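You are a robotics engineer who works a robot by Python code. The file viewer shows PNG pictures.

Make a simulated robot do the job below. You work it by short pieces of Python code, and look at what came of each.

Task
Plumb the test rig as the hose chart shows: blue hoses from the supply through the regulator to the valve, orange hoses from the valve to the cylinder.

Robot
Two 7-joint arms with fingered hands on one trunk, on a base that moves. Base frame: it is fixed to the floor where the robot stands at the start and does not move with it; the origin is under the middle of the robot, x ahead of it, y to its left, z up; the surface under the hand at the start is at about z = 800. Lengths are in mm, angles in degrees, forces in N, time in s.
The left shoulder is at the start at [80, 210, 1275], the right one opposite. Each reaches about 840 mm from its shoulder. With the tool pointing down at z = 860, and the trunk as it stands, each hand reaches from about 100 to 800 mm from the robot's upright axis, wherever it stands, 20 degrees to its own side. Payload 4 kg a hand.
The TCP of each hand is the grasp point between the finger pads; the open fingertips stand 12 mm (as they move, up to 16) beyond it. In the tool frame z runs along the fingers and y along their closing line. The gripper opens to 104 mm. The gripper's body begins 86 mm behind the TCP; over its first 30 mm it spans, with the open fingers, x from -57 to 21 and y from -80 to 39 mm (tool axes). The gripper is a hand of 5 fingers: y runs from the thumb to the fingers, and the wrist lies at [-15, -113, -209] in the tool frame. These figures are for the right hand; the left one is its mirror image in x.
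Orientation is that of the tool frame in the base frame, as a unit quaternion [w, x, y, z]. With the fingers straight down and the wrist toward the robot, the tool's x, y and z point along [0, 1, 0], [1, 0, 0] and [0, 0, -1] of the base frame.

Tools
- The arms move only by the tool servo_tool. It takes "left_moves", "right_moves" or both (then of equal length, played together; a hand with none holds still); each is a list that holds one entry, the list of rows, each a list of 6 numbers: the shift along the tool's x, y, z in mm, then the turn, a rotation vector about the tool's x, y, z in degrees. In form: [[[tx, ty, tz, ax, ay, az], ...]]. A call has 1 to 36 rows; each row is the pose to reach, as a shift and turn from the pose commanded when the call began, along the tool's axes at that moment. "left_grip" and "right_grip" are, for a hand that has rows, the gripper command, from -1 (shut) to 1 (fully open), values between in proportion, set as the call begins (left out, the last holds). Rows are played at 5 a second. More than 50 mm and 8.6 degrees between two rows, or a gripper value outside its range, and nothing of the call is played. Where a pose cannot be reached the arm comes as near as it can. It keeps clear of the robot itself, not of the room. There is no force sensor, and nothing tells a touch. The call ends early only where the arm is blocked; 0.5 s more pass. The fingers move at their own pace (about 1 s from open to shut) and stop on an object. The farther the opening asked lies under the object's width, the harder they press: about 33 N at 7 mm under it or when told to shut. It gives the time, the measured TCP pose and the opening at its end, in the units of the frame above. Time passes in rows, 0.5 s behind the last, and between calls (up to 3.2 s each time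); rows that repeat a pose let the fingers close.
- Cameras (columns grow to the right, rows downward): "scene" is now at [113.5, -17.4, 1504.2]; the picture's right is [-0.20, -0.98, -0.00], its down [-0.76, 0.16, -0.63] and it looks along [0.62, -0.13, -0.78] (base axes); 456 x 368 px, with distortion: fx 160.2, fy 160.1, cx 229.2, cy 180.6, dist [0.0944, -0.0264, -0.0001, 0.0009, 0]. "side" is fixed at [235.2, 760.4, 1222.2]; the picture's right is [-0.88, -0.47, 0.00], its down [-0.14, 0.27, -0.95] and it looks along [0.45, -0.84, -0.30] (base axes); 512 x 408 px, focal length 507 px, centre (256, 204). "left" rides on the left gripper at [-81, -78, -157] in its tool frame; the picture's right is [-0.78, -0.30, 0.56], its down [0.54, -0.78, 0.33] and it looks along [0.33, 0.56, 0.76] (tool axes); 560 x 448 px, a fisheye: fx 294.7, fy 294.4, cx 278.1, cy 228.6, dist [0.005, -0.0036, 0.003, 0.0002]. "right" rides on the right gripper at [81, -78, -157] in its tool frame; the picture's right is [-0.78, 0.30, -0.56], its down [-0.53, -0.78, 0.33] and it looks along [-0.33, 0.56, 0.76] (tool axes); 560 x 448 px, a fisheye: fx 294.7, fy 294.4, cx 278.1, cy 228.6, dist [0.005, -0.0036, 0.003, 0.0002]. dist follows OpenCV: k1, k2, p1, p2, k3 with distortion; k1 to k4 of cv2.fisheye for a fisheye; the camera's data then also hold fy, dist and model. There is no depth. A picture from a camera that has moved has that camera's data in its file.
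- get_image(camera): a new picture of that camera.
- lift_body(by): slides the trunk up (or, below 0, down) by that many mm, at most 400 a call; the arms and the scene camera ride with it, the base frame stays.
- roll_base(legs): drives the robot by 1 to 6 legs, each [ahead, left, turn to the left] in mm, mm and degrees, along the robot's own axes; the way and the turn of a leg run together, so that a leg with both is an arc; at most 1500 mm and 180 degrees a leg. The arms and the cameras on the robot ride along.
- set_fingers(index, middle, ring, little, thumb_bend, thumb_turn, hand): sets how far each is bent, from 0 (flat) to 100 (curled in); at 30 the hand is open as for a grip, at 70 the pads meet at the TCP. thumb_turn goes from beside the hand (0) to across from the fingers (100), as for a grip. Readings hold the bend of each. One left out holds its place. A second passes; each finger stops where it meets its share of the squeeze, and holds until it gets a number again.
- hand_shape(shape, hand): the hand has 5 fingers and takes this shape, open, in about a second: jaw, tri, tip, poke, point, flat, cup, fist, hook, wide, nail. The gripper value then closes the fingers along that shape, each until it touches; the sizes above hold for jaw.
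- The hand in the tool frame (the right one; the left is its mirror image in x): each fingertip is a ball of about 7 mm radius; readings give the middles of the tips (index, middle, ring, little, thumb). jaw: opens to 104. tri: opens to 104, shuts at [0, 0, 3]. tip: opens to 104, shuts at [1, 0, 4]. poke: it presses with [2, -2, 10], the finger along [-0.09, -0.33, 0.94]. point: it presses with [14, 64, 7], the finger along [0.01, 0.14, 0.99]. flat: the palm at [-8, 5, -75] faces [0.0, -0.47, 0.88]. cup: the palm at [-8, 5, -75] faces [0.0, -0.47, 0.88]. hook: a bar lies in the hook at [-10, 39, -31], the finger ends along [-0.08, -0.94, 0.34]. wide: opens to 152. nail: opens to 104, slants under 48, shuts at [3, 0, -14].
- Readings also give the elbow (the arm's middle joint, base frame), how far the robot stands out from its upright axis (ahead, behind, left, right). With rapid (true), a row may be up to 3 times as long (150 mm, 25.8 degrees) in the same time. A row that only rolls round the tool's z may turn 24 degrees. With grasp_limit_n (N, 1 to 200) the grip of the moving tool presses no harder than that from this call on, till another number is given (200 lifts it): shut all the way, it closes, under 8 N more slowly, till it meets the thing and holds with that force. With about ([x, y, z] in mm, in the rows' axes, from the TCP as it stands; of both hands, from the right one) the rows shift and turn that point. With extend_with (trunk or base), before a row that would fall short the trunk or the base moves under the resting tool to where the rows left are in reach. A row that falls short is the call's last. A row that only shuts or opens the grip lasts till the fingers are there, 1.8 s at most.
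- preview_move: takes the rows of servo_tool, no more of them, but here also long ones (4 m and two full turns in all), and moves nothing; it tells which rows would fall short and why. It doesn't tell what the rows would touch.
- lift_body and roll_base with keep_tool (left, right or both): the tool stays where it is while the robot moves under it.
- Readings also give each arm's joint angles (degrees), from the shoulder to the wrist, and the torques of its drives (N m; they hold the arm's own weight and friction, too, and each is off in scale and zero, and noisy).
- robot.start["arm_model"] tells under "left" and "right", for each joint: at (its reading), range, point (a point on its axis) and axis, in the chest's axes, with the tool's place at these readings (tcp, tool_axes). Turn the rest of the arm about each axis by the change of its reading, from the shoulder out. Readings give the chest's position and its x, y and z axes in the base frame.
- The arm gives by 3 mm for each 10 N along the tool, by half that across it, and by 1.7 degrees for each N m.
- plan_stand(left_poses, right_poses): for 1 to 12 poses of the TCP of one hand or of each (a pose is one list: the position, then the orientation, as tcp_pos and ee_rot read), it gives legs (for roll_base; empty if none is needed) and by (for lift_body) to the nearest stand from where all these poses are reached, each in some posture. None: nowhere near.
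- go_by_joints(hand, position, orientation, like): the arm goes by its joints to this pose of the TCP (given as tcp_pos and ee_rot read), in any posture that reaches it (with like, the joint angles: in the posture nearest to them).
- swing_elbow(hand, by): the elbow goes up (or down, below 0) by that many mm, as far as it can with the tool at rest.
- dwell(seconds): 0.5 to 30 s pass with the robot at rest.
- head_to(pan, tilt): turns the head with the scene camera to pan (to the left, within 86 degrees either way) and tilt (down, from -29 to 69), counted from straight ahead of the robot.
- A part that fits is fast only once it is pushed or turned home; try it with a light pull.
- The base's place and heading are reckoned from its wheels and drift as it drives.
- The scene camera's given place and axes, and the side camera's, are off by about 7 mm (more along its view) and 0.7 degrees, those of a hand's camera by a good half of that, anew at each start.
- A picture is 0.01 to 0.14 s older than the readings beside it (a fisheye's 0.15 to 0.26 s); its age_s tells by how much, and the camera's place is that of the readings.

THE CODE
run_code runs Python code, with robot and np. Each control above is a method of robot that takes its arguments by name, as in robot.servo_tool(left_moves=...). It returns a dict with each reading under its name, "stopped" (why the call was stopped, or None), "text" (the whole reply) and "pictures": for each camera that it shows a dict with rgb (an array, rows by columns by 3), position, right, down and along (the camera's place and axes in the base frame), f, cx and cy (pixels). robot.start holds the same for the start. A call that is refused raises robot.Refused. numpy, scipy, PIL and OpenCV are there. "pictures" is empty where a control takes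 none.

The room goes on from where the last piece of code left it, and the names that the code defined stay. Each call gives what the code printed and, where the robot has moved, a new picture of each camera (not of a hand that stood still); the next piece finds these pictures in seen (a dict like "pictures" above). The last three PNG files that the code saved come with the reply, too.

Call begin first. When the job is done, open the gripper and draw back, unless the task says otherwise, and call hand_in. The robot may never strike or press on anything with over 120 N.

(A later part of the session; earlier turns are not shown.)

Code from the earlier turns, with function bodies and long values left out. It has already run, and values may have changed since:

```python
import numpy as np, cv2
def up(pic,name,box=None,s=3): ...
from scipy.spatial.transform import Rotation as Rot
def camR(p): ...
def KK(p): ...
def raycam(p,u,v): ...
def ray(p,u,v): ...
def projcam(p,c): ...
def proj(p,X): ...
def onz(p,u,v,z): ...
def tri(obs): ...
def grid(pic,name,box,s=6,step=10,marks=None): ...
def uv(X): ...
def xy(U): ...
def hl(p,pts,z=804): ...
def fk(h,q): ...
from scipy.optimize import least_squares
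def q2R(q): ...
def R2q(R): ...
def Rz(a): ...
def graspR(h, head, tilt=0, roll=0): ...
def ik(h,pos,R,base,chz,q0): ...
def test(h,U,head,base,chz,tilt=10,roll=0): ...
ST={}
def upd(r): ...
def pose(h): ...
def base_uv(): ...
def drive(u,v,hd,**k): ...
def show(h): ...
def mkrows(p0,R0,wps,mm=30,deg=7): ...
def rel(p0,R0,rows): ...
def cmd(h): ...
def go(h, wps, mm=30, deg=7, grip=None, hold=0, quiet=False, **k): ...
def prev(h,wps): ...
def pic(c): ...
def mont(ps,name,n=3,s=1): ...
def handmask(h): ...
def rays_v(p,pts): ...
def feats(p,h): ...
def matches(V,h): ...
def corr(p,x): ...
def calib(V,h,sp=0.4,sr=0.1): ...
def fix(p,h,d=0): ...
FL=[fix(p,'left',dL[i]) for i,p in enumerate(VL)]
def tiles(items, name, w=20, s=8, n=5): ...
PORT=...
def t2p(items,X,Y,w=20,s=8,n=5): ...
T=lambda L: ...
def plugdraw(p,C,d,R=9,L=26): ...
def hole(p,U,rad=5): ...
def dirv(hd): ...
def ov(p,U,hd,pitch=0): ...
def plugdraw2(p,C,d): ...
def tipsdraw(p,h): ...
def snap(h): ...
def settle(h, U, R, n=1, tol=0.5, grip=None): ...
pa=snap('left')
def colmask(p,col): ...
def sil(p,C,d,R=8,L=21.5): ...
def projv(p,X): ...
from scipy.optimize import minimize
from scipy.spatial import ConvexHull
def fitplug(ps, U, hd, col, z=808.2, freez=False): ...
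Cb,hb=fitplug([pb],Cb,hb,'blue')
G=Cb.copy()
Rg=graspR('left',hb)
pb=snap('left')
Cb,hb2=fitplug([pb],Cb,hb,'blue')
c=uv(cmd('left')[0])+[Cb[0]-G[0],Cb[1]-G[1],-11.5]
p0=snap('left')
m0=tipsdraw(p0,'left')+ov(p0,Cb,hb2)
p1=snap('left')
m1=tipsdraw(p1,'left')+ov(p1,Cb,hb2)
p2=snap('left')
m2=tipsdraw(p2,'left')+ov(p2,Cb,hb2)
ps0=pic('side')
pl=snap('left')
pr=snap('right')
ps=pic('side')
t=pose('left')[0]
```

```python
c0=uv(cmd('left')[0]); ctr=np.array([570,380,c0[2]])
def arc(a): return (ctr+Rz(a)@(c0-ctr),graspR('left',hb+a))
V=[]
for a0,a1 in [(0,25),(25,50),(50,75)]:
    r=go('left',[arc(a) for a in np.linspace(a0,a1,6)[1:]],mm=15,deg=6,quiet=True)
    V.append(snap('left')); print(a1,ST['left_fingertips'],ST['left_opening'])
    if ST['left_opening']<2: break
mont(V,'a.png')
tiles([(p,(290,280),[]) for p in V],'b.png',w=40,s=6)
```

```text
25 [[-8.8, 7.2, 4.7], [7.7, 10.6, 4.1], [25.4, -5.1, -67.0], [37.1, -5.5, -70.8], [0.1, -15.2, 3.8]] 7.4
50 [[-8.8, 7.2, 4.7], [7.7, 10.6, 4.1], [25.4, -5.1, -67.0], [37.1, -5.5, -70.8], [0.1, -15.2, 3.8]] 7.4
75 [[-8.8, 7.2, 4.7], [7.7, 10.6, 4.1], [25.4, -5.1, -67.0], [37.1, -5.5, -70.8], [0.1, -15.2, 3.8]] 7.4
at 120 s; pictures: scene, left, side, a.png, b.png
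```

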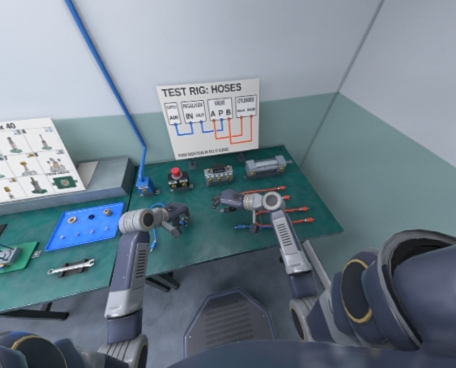

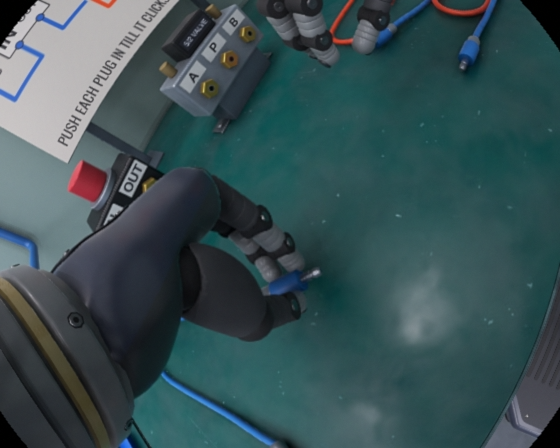

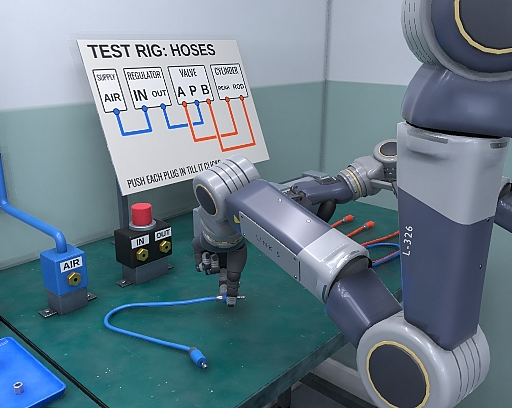

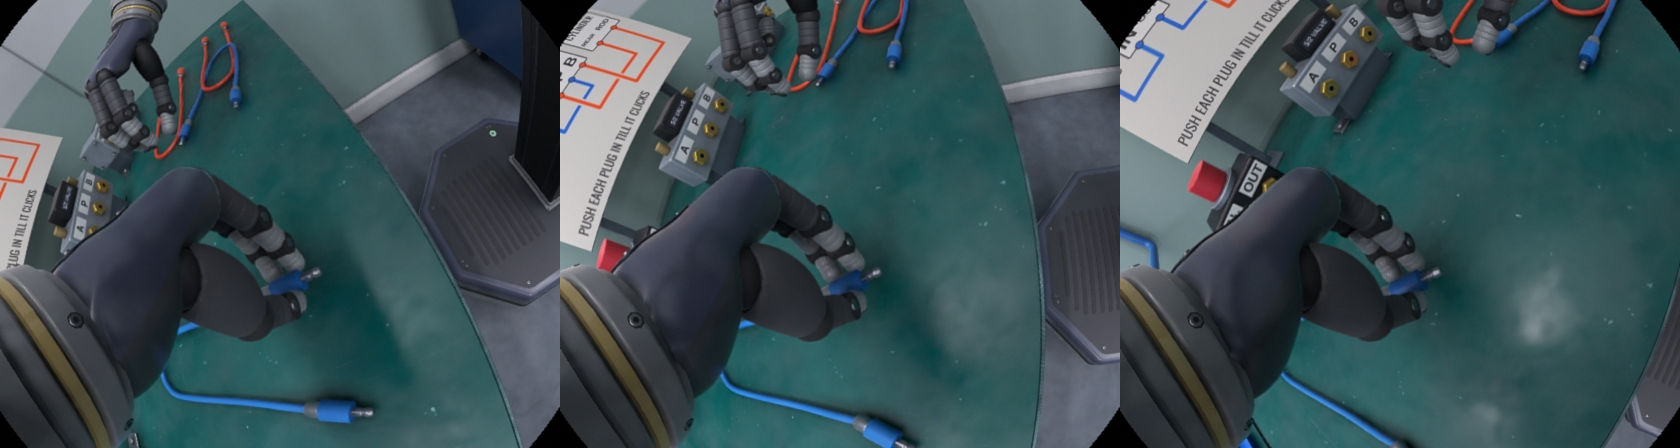

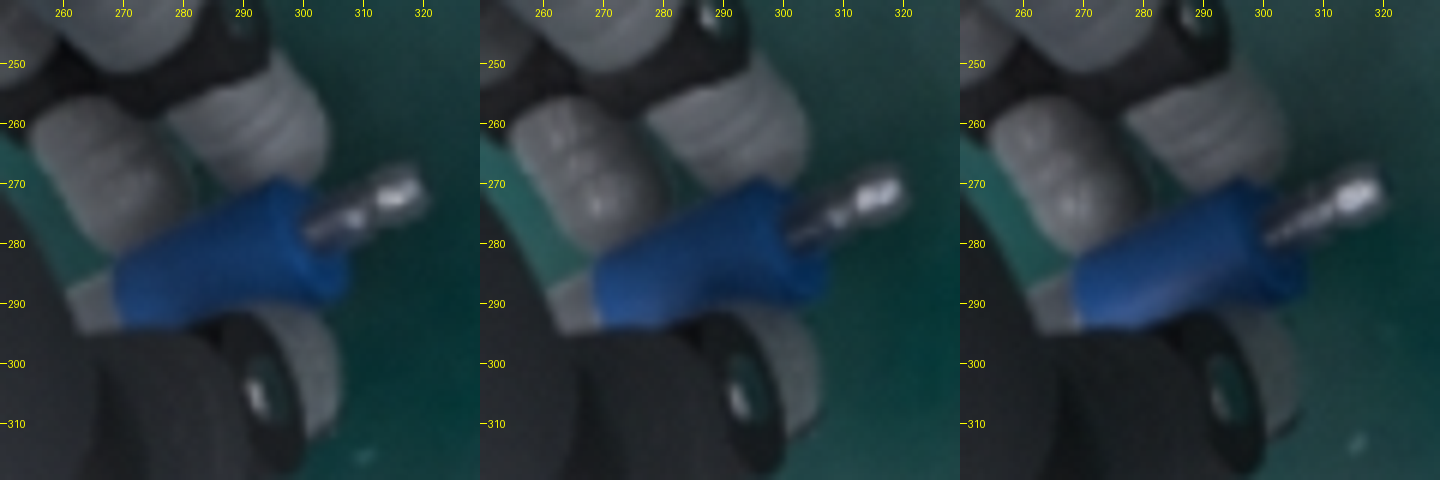

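```python
V=[]
for U,hd in [([600,280,840],-90),([650,310,845],-50),([670,370,850],-15)]:
    r=go('left',[(U,graspR('left',hd))],mm=12,deg=5,quiet=True)
    V.append(pic('side')); print(ST['left_fingertips'],ST['left_opening'])
    if ST['left_opening']<2: break
mont(V,'a.png'); show('left')
```

```text
[[-8.8, 7.2, 4.7], [8.0, 10.2, 4.1], [25.4, -5.1, -67.0], [37.1, -5.5, -70.8], [1.5, -16.1, 2.5]] 7.4
[[-8.8, 7.2, 4.7], [8.0, 10.2, 4.1], [25.4, -5.1, -67.0], [37.1, -5.5, -70.8], [1.5, -16.1, 2.5]] 7.4
[[-8.8, 7.2, 4.7], [8.0, 10.2, 4.1], [25.4, -5.1, -67.0], [37.1, -5.5, -70.8], [1.5, -16.1, 2.5]] 7.4
left uv [672.2 370.4 851.2] head -14.7 pitch 0.1 roll 0.0 open 7.4 q [   3.   38.  -32.   65.  -18. -103.   94.] elbow [364. 397. 999.]
at 126 s; pictures: scene, left, side, a.png
```

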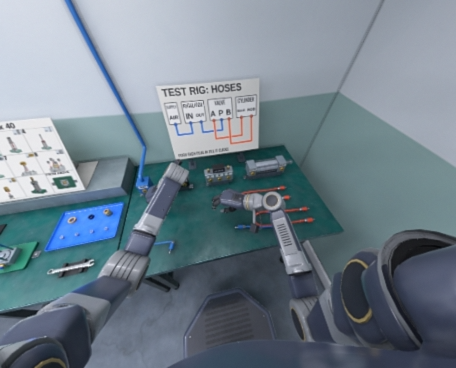

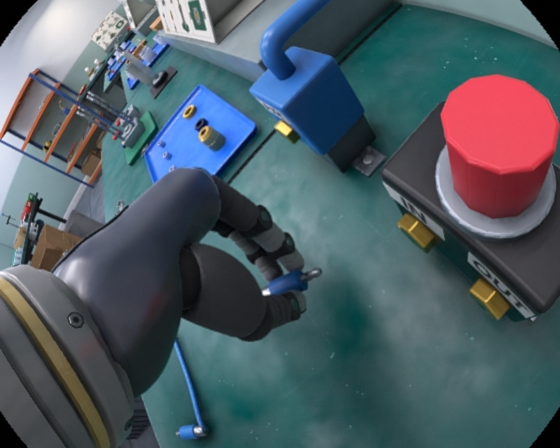

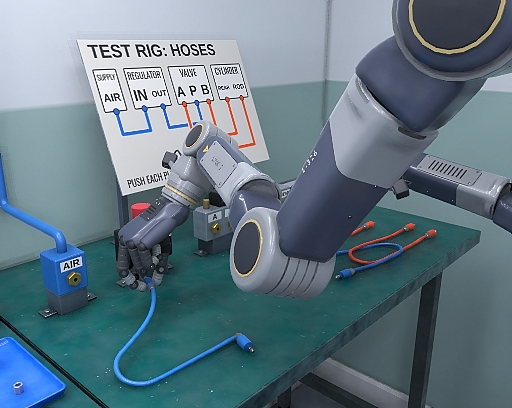

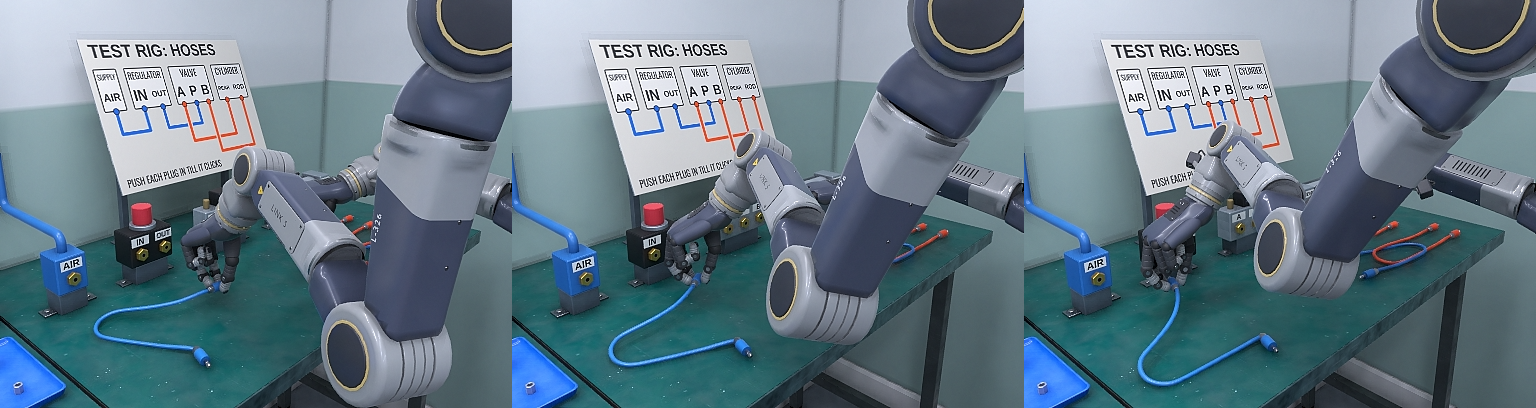

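```python
r=go('left',[([670,440,860],graspR('left',-15))],mm=12,deg=5)
prev('right',[([650,270,865],graspR('right',175,0,30))])
r=go('right',[([650,270,865],graspR('right',175,0,30))])
pl=snap('left'); pr=snap('right'); t=pose('left')[0]
it=[(pl,proj(pl,t)+[12,-3],[]),(pr,proj(pr,t)+[8,5],[])]
tiles(it,'a.png',w=32,s=12)
```

```text
left uv [669.5 441.  861.9] head -14.8 pitch -0.0 roll 0.0 open 7.4 q [  13.   36.  -31.   70.  -20. -100.   85.] elbow [348. 425. 994.]
   lag [-0.5  1.   1.9] [0.  0.  0.2]
every row is in reach
right fingertips at the last pose, as now bent (base frame): [[694.0, 109.0, 872.0], [710.0, 102.0, 871.0], [708.0, 50.0, 911.0], [717.0, 41.0, 916.0], [692.0, 78.0, 856.0]]
right uv [647.7 269.  867. ] head 175.3 pitch -0.0 roll 29.9 open 17.9 q [  3.  40. -36.  49.  89. -62. -84.] elbow [ 370.  -63. 1005.]
   lag [-2.3 -1.   2. ] [-0.1  0.   0.3]
at 131 s; pictures: scene, right, left, side, a.png
```

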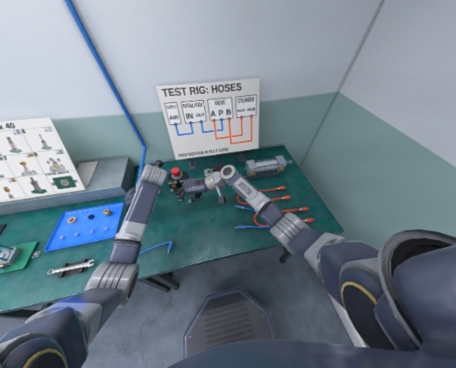

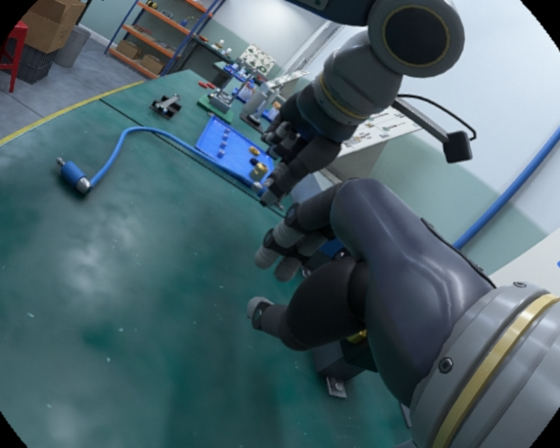

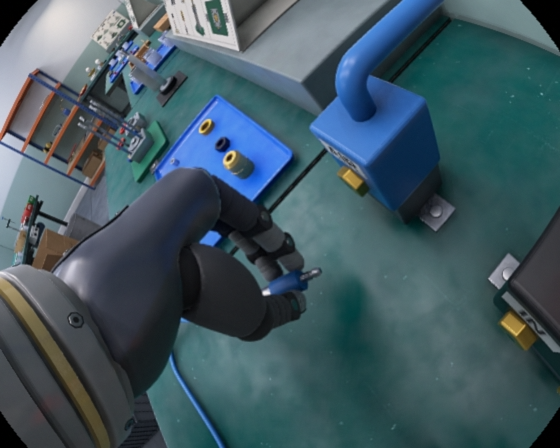

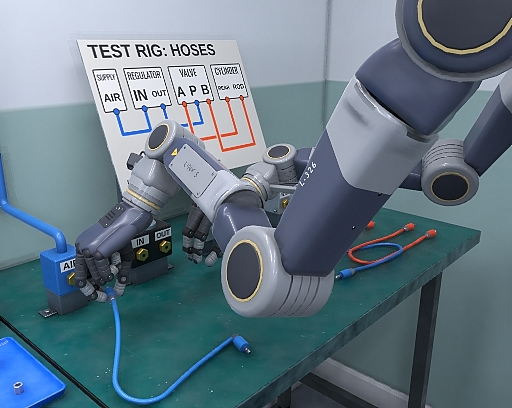

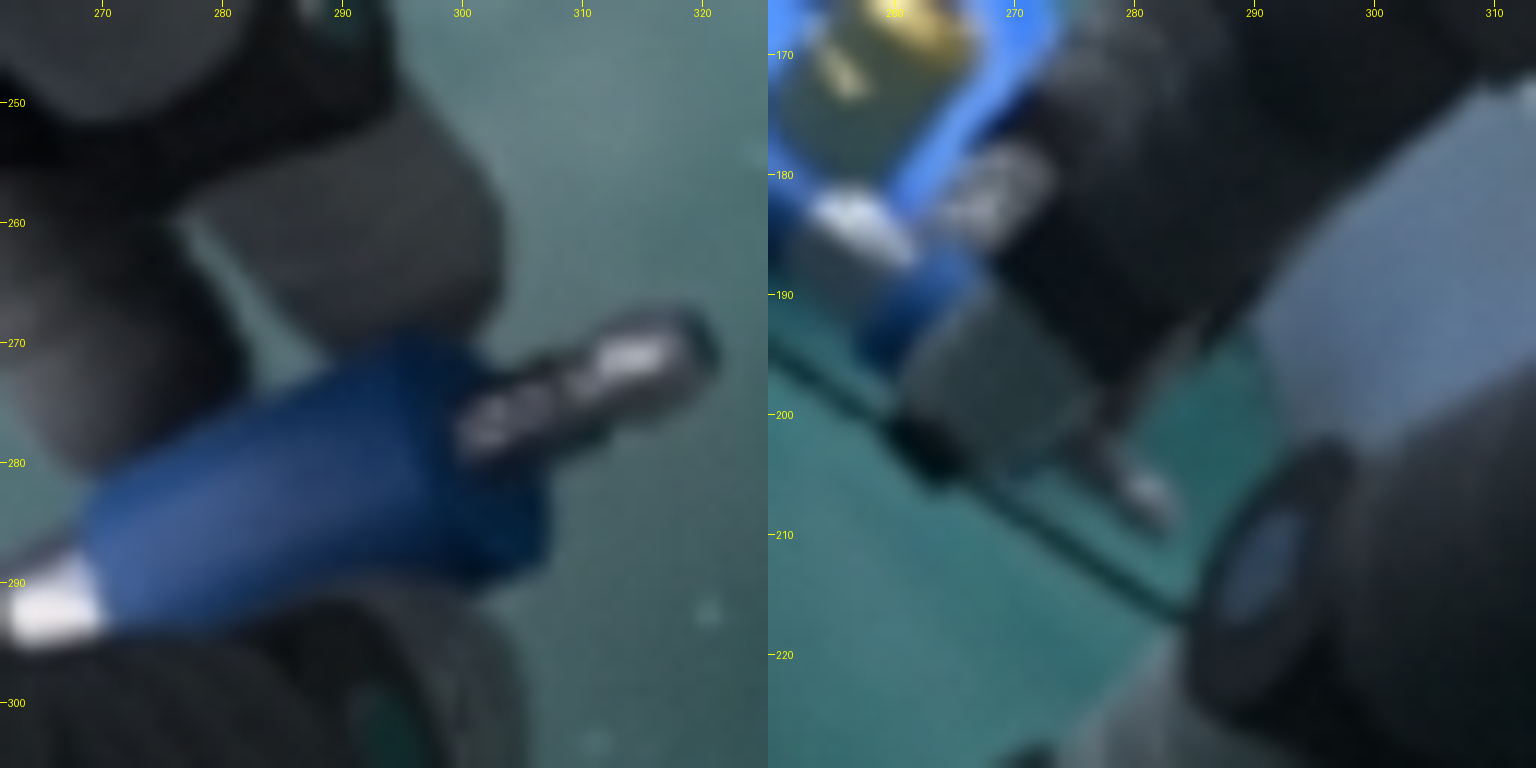

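```python
r=go('right',[([650,255,835],graspR('right',170,0,0))])
pr0=pr
pl=snap('left'); pr=snap('right'); t=pose('left')[0]
it=[(pl,proj(pl,t)+[12,-3],[]),(pr,proj(pr,t)+[20,15],[proj(pr,xy(PORT['AIR']))])]
tiles(it,'a.png',w=48,s=8)
```

```text
right uv [648.3 255.5 837.2] head 170.1 pitch 0.2 roll -0.3 open 17.9 q [ -1.  50. -51.  51.  64. -62. -49.] elbow [ 410.  -56. 1041.]
   lag [-1.7  0.5  2.2] [-0.2  0.3  0.1]
at 133 s; pictures: scene, right, side, a.png
```

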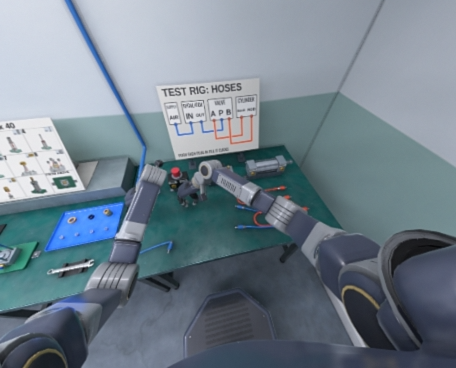

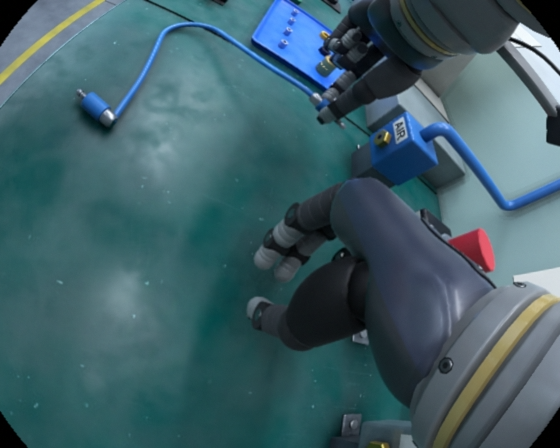

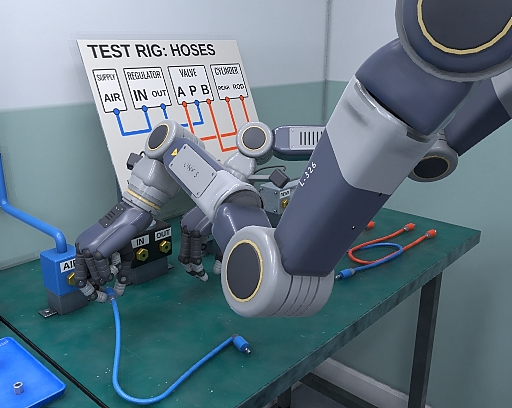

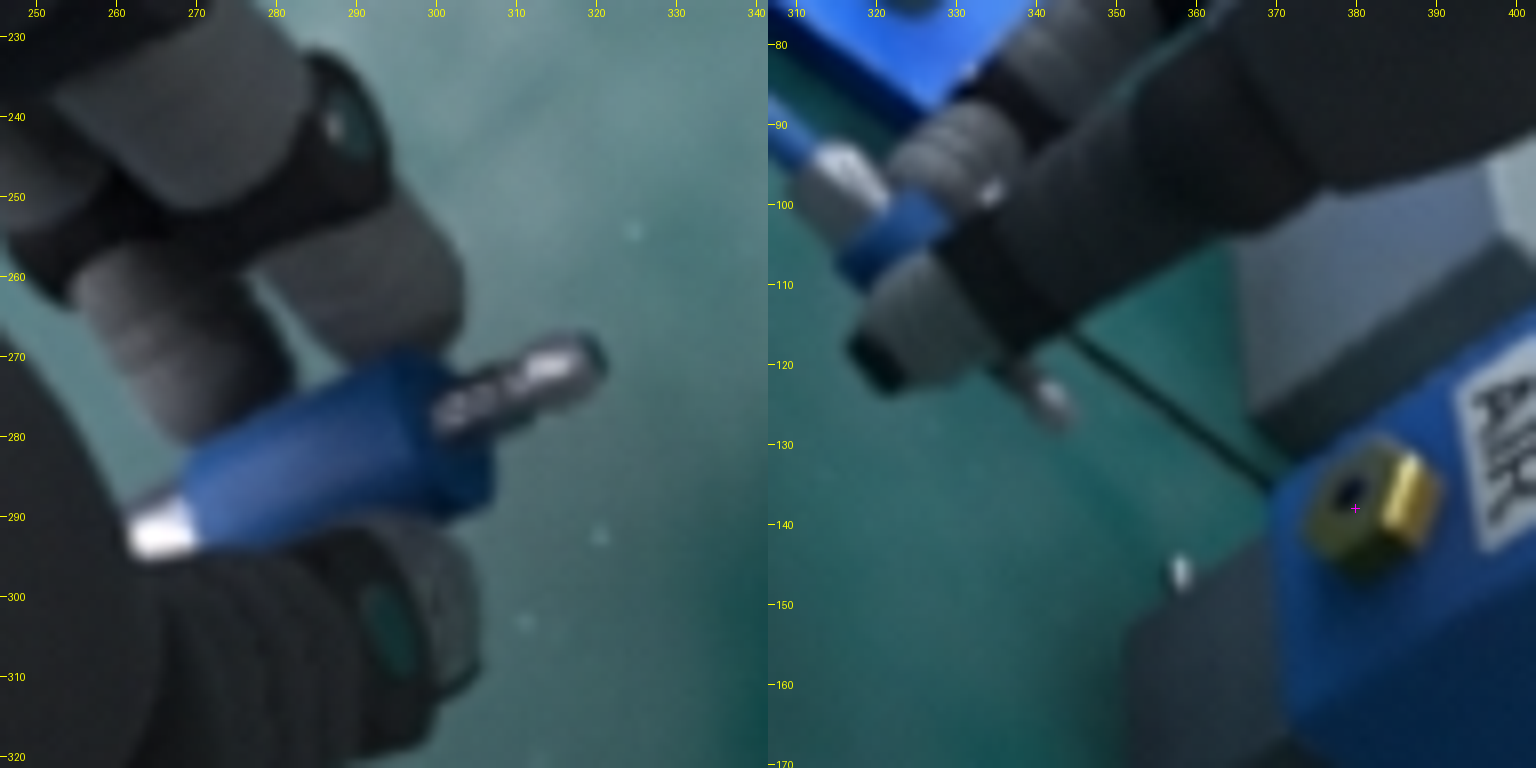

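```python
PH=0.5
def hexdraw(p,U,R=11,H=8):
    U=np.array(U,float); n=dirv(PH); s=dirv(PH+90); out=[]
    ang=np.radians(np.arange(0,361,60)); ring=R*(np.outer(np.sin(ang),s)+np.outer(np.cos(ang),[0,0,1]))
    out.append(projv(p,np.array([xy(U+a) for a in ring]))); out.append(projv(p,np.array([xy(U+a+H*n) for a in ring])))
    out.append(proj(p,xy(U)))
    return out
def reg(p,U,px):
    # shift the camera across its ray so that U falls on px
    o,d=ray(p,*px); X=xy(U); e=(X-o)-d*((X-o)@d); q=dict(p); q['position']=p['position']+e; print('  reg shift',uv(e)); return q
def dvec(hd,pt): return dirv(hd)*np.cos(np.radians(pt))+np.array([0,0,np.sin(np.radians(pt))])
def fitaxis(obs,U0,hd0):
    # obs: (pic, s, px, weight along axis)
    def res(x):
        d=dvec(x[3],x[4]); o=[]
        for p,s,px,w in obs:
            a=proj(p,xy(x[:3]+d*s)); t=proj(p,xy(x[:3]+d*(s+1)))-a; t/=np.linalg.norm(t); e=a-px
            o+=[w*(e@t),e[0]*t[1]-e[1]*t[0]]
        return np.array(o)
    s=least_squares(res,np.r_[U0,hd0,0]); 
    print('C',s.x[:3],'head %.1f pitch %.1f'%tuple(s.x[3:]),'res',s.fun)
    return s.x[:3],s.x[3],s.x[4]
def inhand(h,C,hd,pt):
    t,R=pose(h); return R.T@(xy(C)-t), R.T@xy(dvec(hd,pt))
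prr=reg(pr,PORT['AIR'],hole(pr,PORT['AIR']))
C,hd,pt=fitaxis([(pl,22,(316.8,271.5),1),(pl,11,(301.5,279.5),1),(prr,22,(342,125.5),0.5),(prr,-23,(311.5,94.3),0.3),(prr,-11,(319.5,102.5),0.3)],uv(pose('left')[0]),-25)
IH=inhand('left',C,hd,pt); print(IH[0],IH[1]*100)
tiles([(pl,(297,280),ov(pl,C,hd,pt)),(prr,(335,112),ov(prr,C,hd,pt)),(pl,proj(pl,xy(PORT['AIR'])),hexdraw(pl,PORT['AIR'])),(prr,proj(prr,xy(PORT['AIR'])),hexdraw(prr,PORT['AIR'])),(FL[2],(463,300),hexdraw(FL[2],PORT['IN'])),(FL[1],(439,160),hexdraw(FL[1],PORT['IN']))],'a.png',w=32,s=8,n=3)
```

```text
reg shift [ 1.7 -1.3 -0.3]
C [666.7 435.7 856. ] head -16.1 pitch -2.6 res [-0.4  0.2  0.2 -0.1  0.4 -0.2 -0.1 -0.   0.1  0.1]
[ 1.3 -5.8  5.7] [-99.9  -2.3   4.6]
at 133 s; pictures: a.png
```

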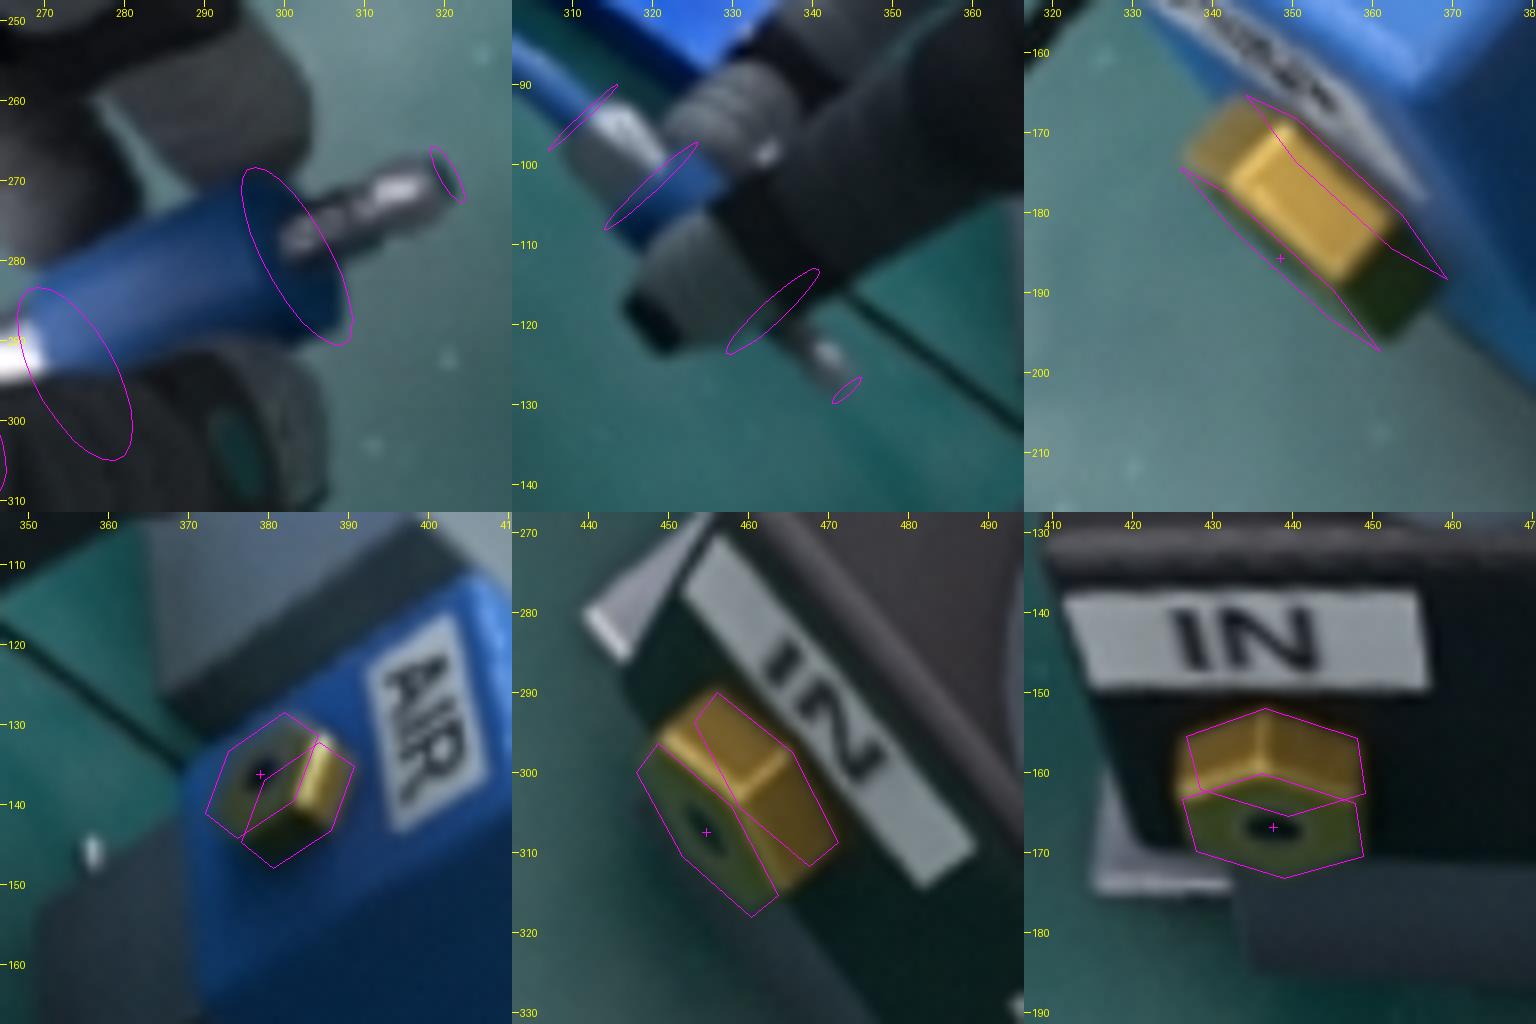

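```python
def aim(h,IH,U,gap,R0=None,hd=None,pt=0):
    # TCP pose that puts the stem's tip 'gap' mm in front of the hole U
    hd=PH if hd is None else hd
    R0=graspR(h,hd) if R0 is None else R0; n=xy(dvec(hd,pt)); d=R0@IH[1]
    ax=np.cross(d,n); R=Rot.from_rotvec(ax/max(np.linalg.norm(ax),1e-9)*np.arcsin(np.linalg.norm(ax))).as_matrix()@R0
    C=xy(np.array(U)-dirv(PH)*gap)-n*25
    return uv(C-R@IH[0]),R
def predicted(h,IH):
    t,R=pose(h); d=uv(R@IH[1]); return uv(t+R@IH[0]),np.degrees(np.arctan2(d[1],d[0])),np.degrees(np.arcsin(d[2]))
U,R=aim('left',IH,PORT['AIR'],25); r=go('left',[(U,R)],mm=10,deg=5)
U,R=aim('left',IH,PORT['AIR'],8); r=go('left',[(U,R)],mm=5,deg=5)
pl=snap('left'); pr=snap('right'); C,hd,pt=predicted('left',IH); print(C+25*dvec(hd,pt)-PORT['AIR'],hd,pt)
def axline(p,U): return projv(p,np.array([xy(np.array(U)-dirv(PH)*s) for s in (0,60)]))
prr=reg(pr,PORT['AIR'],hole(pr,PORT['AIR']))
tiles([(q,proj(q,xy(PORT['AIR']-[15,0,0])),ov(q,C,hd,pt)+hexdraw(q,PORT['AIR'])+[axline(q,PORT['AIR'])]) for q in (pl,prr)],'a.png',w=36,s=10)
```

```text
left uv [690.9 459.5 864.3] head 2.3 pitch 2.9 roll 0.1 open 7.4 q [  10.   44.  -27.   58.  -19. -103.  100.] elbow [ 384.  422. 1016.]
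   lag [-0.6  0.3 -1.2] [ 0.1 -0.3  0.5]
left uv [707.6 461.  865.1] head 2.1 pitch 2.8 roll 0.1 open 7.4 q [   8.   47.  -26.   52.  -18. -101.  100.] elbow [ 395.  416. 1029.]
   lag [-0.9  1.6 -0.4] [ 0.1 -0.1  0.3]
[-9.1  1.8 -0.6] 0.7993290066737223 0.12073314152161807
  reg shift [ 1.8 -1.4 -0.3]
at 137 s; pictures: scene, left, side, a.png
```

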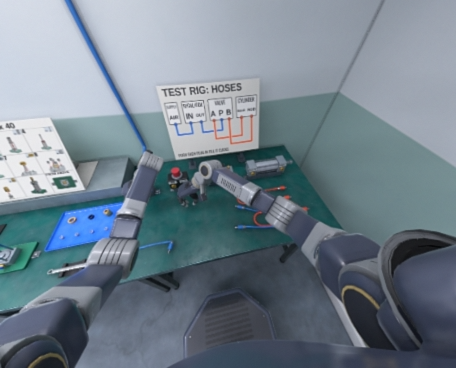

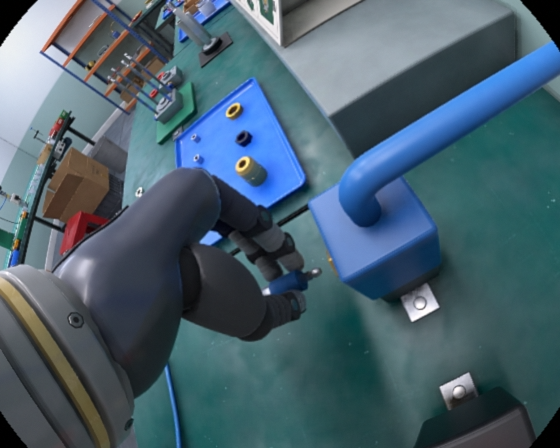

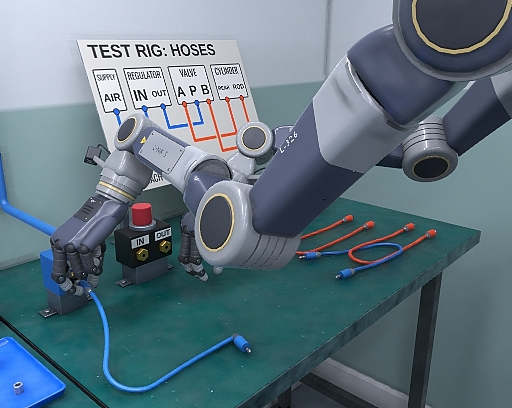

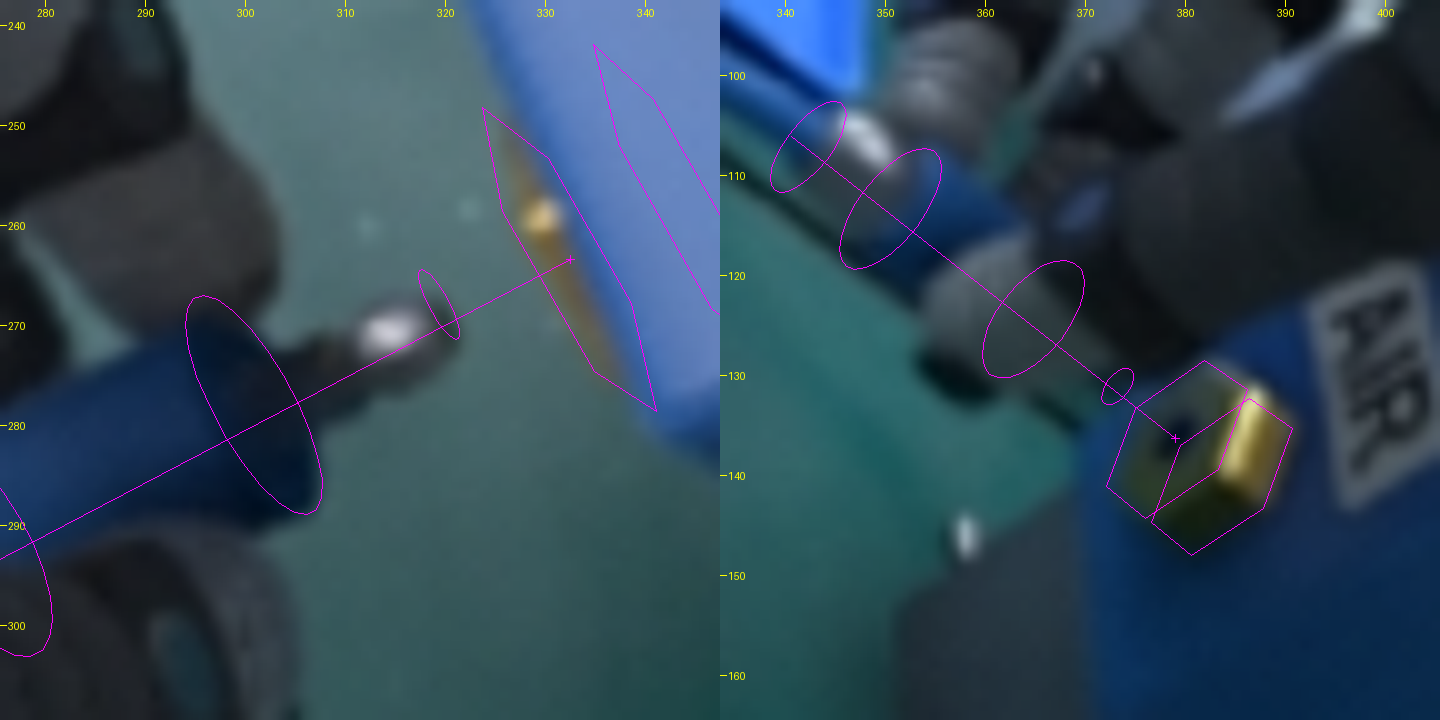

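```python
def nudge(h,d,mm=2,hold=0,**k):
    p,R=cmd(h); return go(h,[(uv(p)+np.array(d,float),R)],mm=mm,hold=hold,quiet=True,**k)
def state(h,port,o=None):
    pl=snap(h); C,hd,pt=predicted(h,IH); print('tip-port',C+25*dvec(hd,pt)-PORT[port],'%.1f %.1f'%(hd,pt),'lag',uv(pose(h)[0]-cmd(h)[0]),[ST[h+'_fingertips'][i] for i in (0,1,4)],ST[h+'_joint torques'])
    o=o or ('right' if h=='left' else 'left'); pr=fix(pic(o),o)
    return [(pl,(300 if h=='left' else 256,275),[]),(pr,proj(pr,xy(PORT[port]-[12,0,0])),[])]
it=[]
nudge('left',[6,-0.7,0.3]); it+=state('left','AIR')
nudge('left',[6,0,0]); it+=state('left','AIR')
nudge('left',[5,0,0]); it+=state('left','AIR')
tiles(it[0::2]+it[1::2],'a.png',w=36,s=7,n=3)
```

```text
tip-port [-1.4 -0.3 -0.3] 0.8 0.1 lag [ 0.6  0.3 -0.6] [[-8.8, 7.2, 4.7], [8.0, 10.2, 4.1], [1.5, -16.1, 2.5]] [0.22, 12.85, 0.05, 6.48, -0.82, -0.1, 0.03]
tip-port [3.1 0.4 0.3] 0.8 0.0 lag [-1.  1. -0.] [[-8.8, 7.2, 4.7], [8.4, 10.3, 3.7], [1.5, -16.1, 2.5]] [0.84, 14.51, -0.02, 6.94, -1.18, 0.15, 0.13]
tip-port [ 6.4  0.9 -0.9] 1.0 -0.1 lag [-2.7  1.4 -1.1] [[-8.8, 7.2, 4.7], [9.0, 10.0, 4.3], [1.5, -15.9, 3.0]] [0.27, 16.28, -0.12, 6.8, -1.26, 1.14, 0.27]
at 141 s; pictures: scene, left, side, a.png
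```

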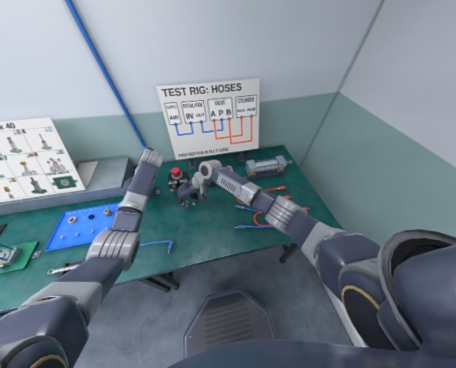

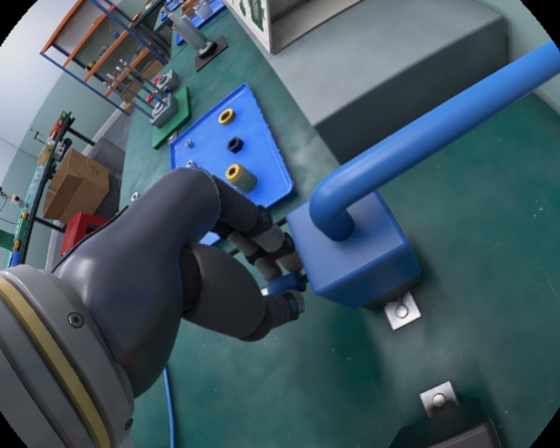

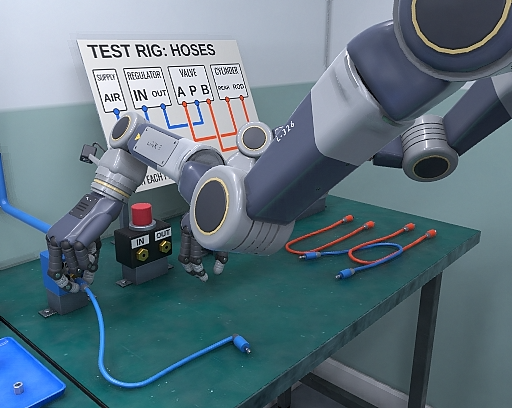

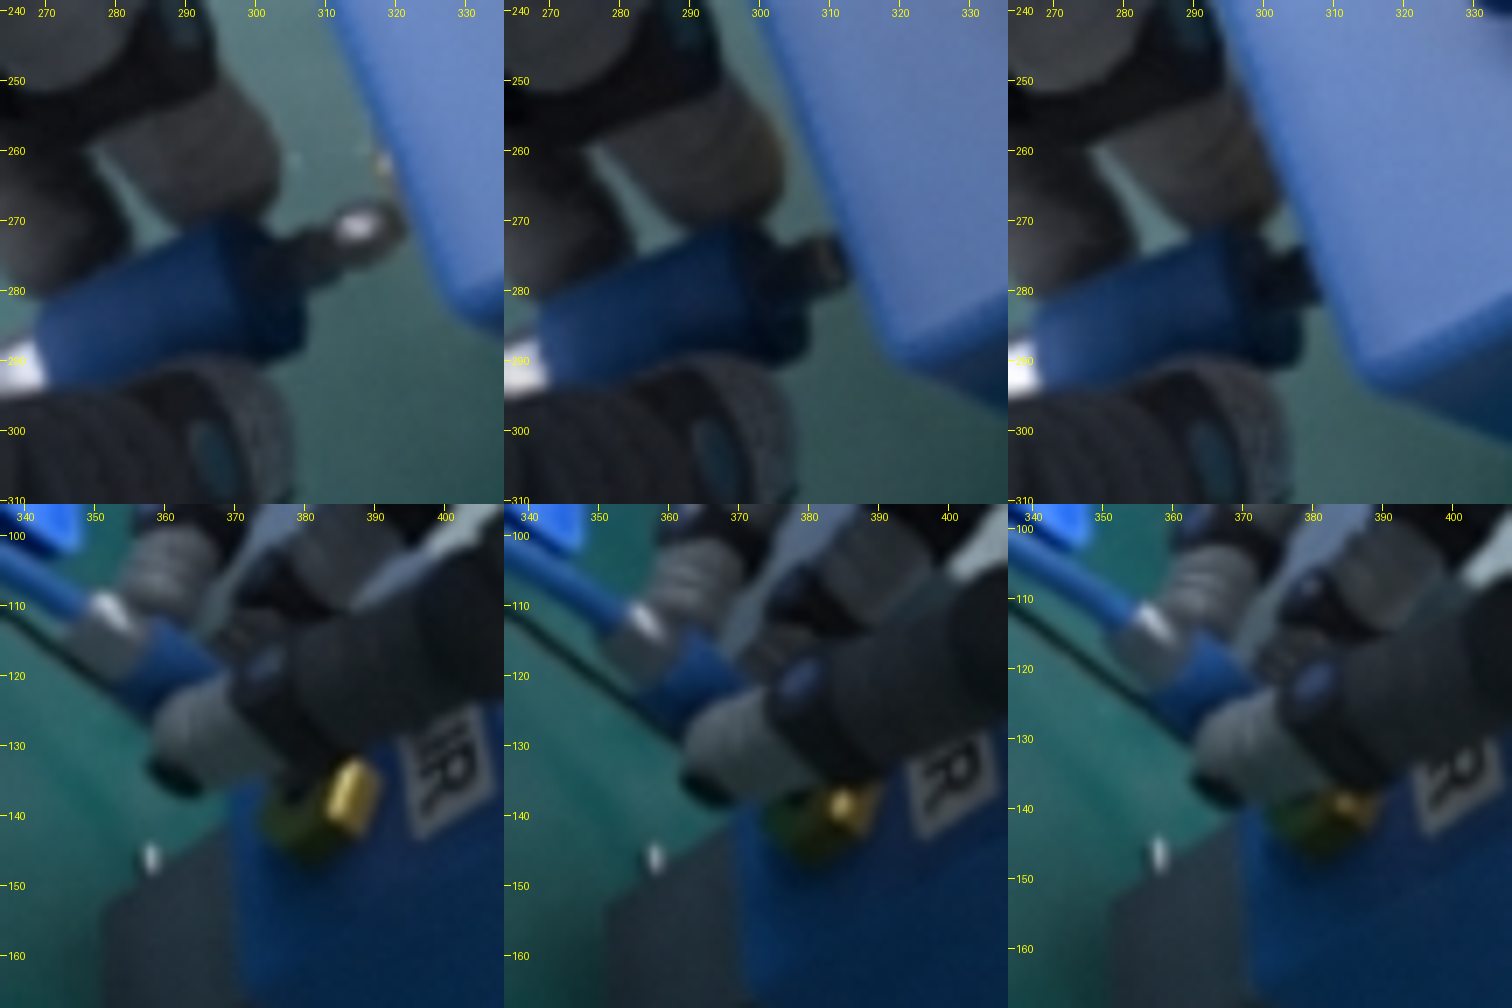

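```python
it=[]
nudge('left',[3,0,0]); it+=state('left','AIR')
nudge('left',[3,0,0]); it+=state('left','AIR')
nudge('left',[3,0,0]); it+=state('left','AIR')
tiles(it[0::2]+it[1::2],'a.png',w=36,s=7,n=3)
```

```text
tip-port [ 9.7 -1.3  0.2] 0.9 -0.1 lag [-2.3 -0.7 -0.1] [[-8.8, 7.2, 4.7], [9.4, 9.7, 4.7], [2.3, -15.5, 3.0]] [1.07, 15.3, -0.14, 6.85, -1.31, 0.9, 0.27]
tip-port [11.9 -1.1  0.4] 1.0 -0.2 lag [-3.2 -0.5  0.2] [[-9.0, 7.6, 4.7], [9.4, 9.7, 4.7], [0.9, -15.1, 3.1]] [0.16, 16.37, 0.18, 7.24, -1.32, 1.77, 0.3]
tip-port [12.4  0.2  0. ] 1.1 -0.4 lag [-5.6  0.7 -0.1] [[-7.6, 6.6, 4.2], [9.0, 9.1, 4.1], [0.4, -17.7, 3.4]] [0.09, 17.86, -0.01, 8.15, -1.48, 2.67, 0.48]
at 145 s; pictures: scene, left, side, a.png
```

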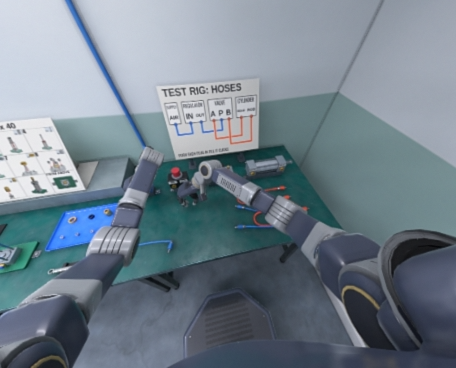

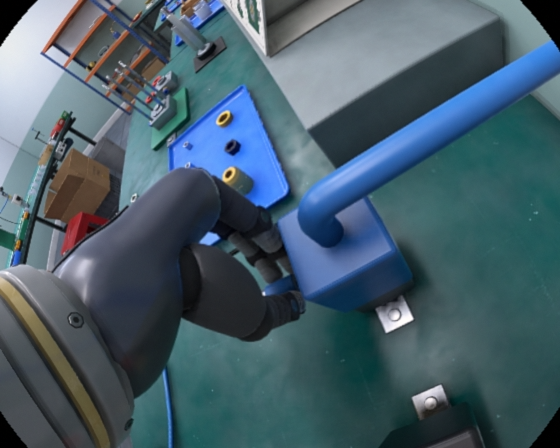

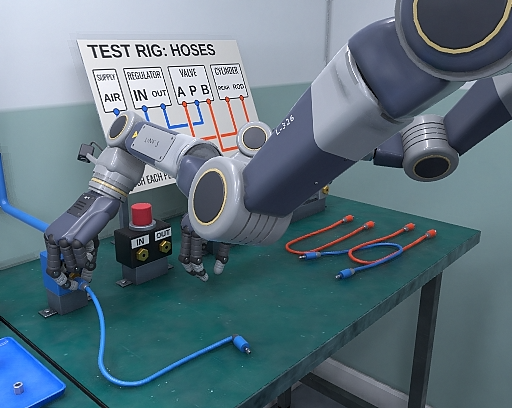

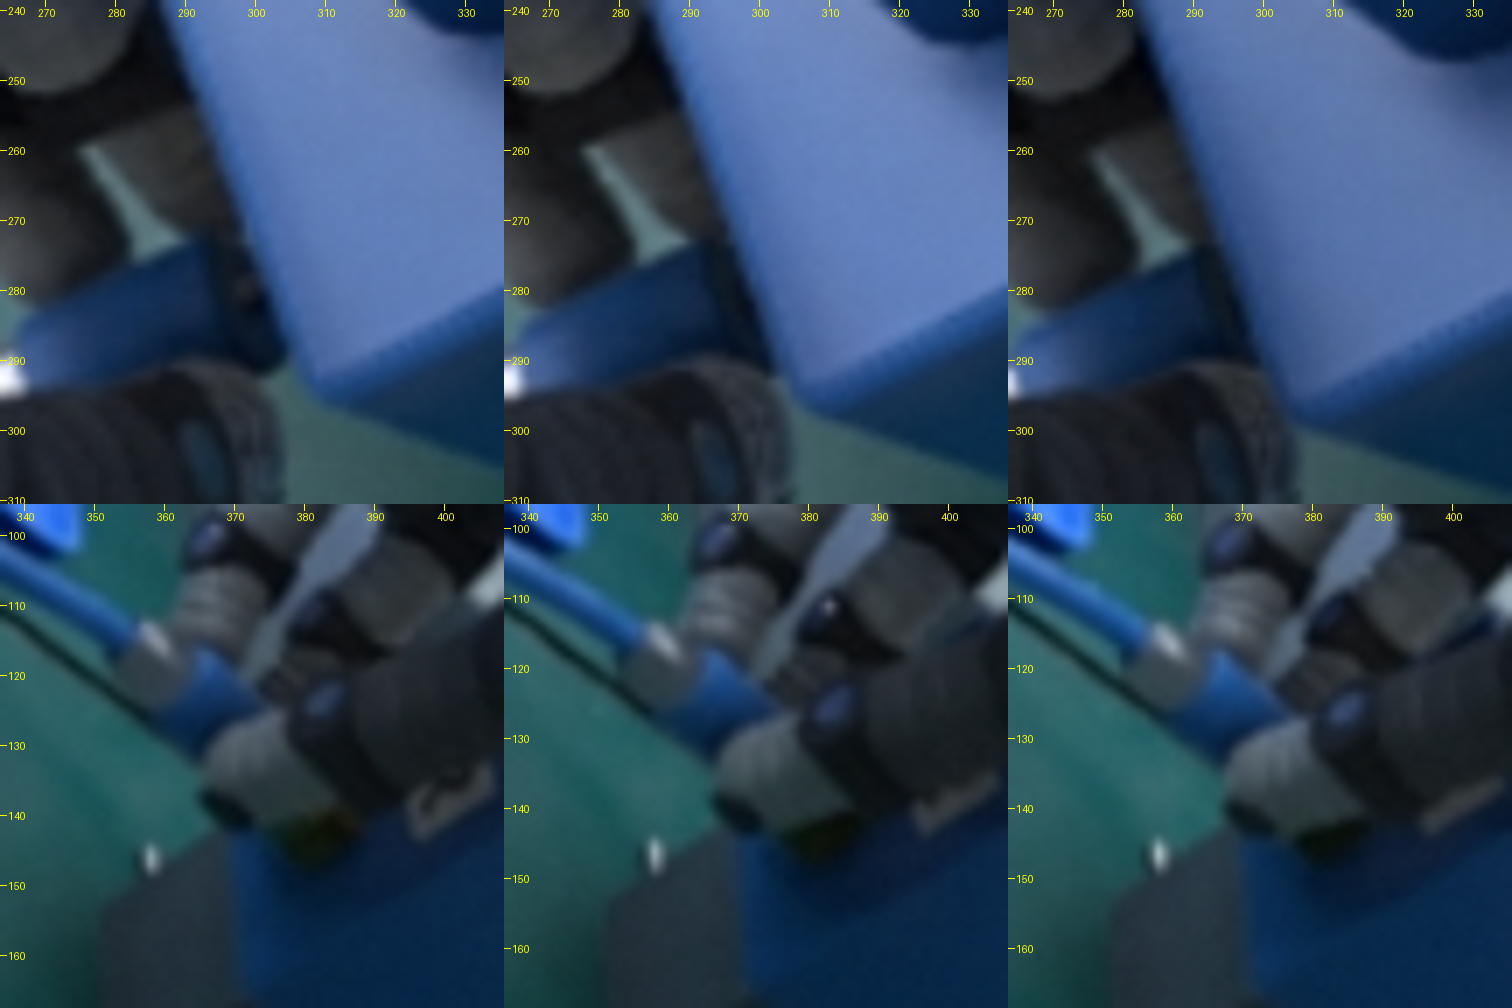

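```python
nudge('left',[-8,0,0]); state('left','AIR')
nudge('left',[0,0,0],hold=3,grip=-0.45)
nudge('left',[-35,0,0],mm=8)
pl=snap('left'); pr=snap('right'); ps=pic('side')
Cin=PORT['AIR']-11*dirv(PH)
prr=reg(pr,PORT['AIR'],proj(prr,xy(PORT['AIR'])))
tiles([(q,proj(q,xy(Cin)),ov(q,Cin,PH)+hexdraw(q,PORT['AIR'])) for q in (pl,prr)]+[(q,proj(q,xy(Cin)),[]) for q in (pl,prr)],'a.png',w=36,s=9,n=2)
```

```text
tip-port [ 9.9 -0.7  1.9] 0.8 0.2 lag [-0.1 -0.1  1.5] [[-9.3, 8.3, 3.9], [8.6, 9.3, 3.1], [-0.3, -17.5, 3.8]] [1.6, 14.44, -0.5, 6.35, -1.45, 0.17, 0.1]
  reg shift [ 1.5 -0.5  1. ]
at 152 s; pictures: scene, left, side, a.png
```

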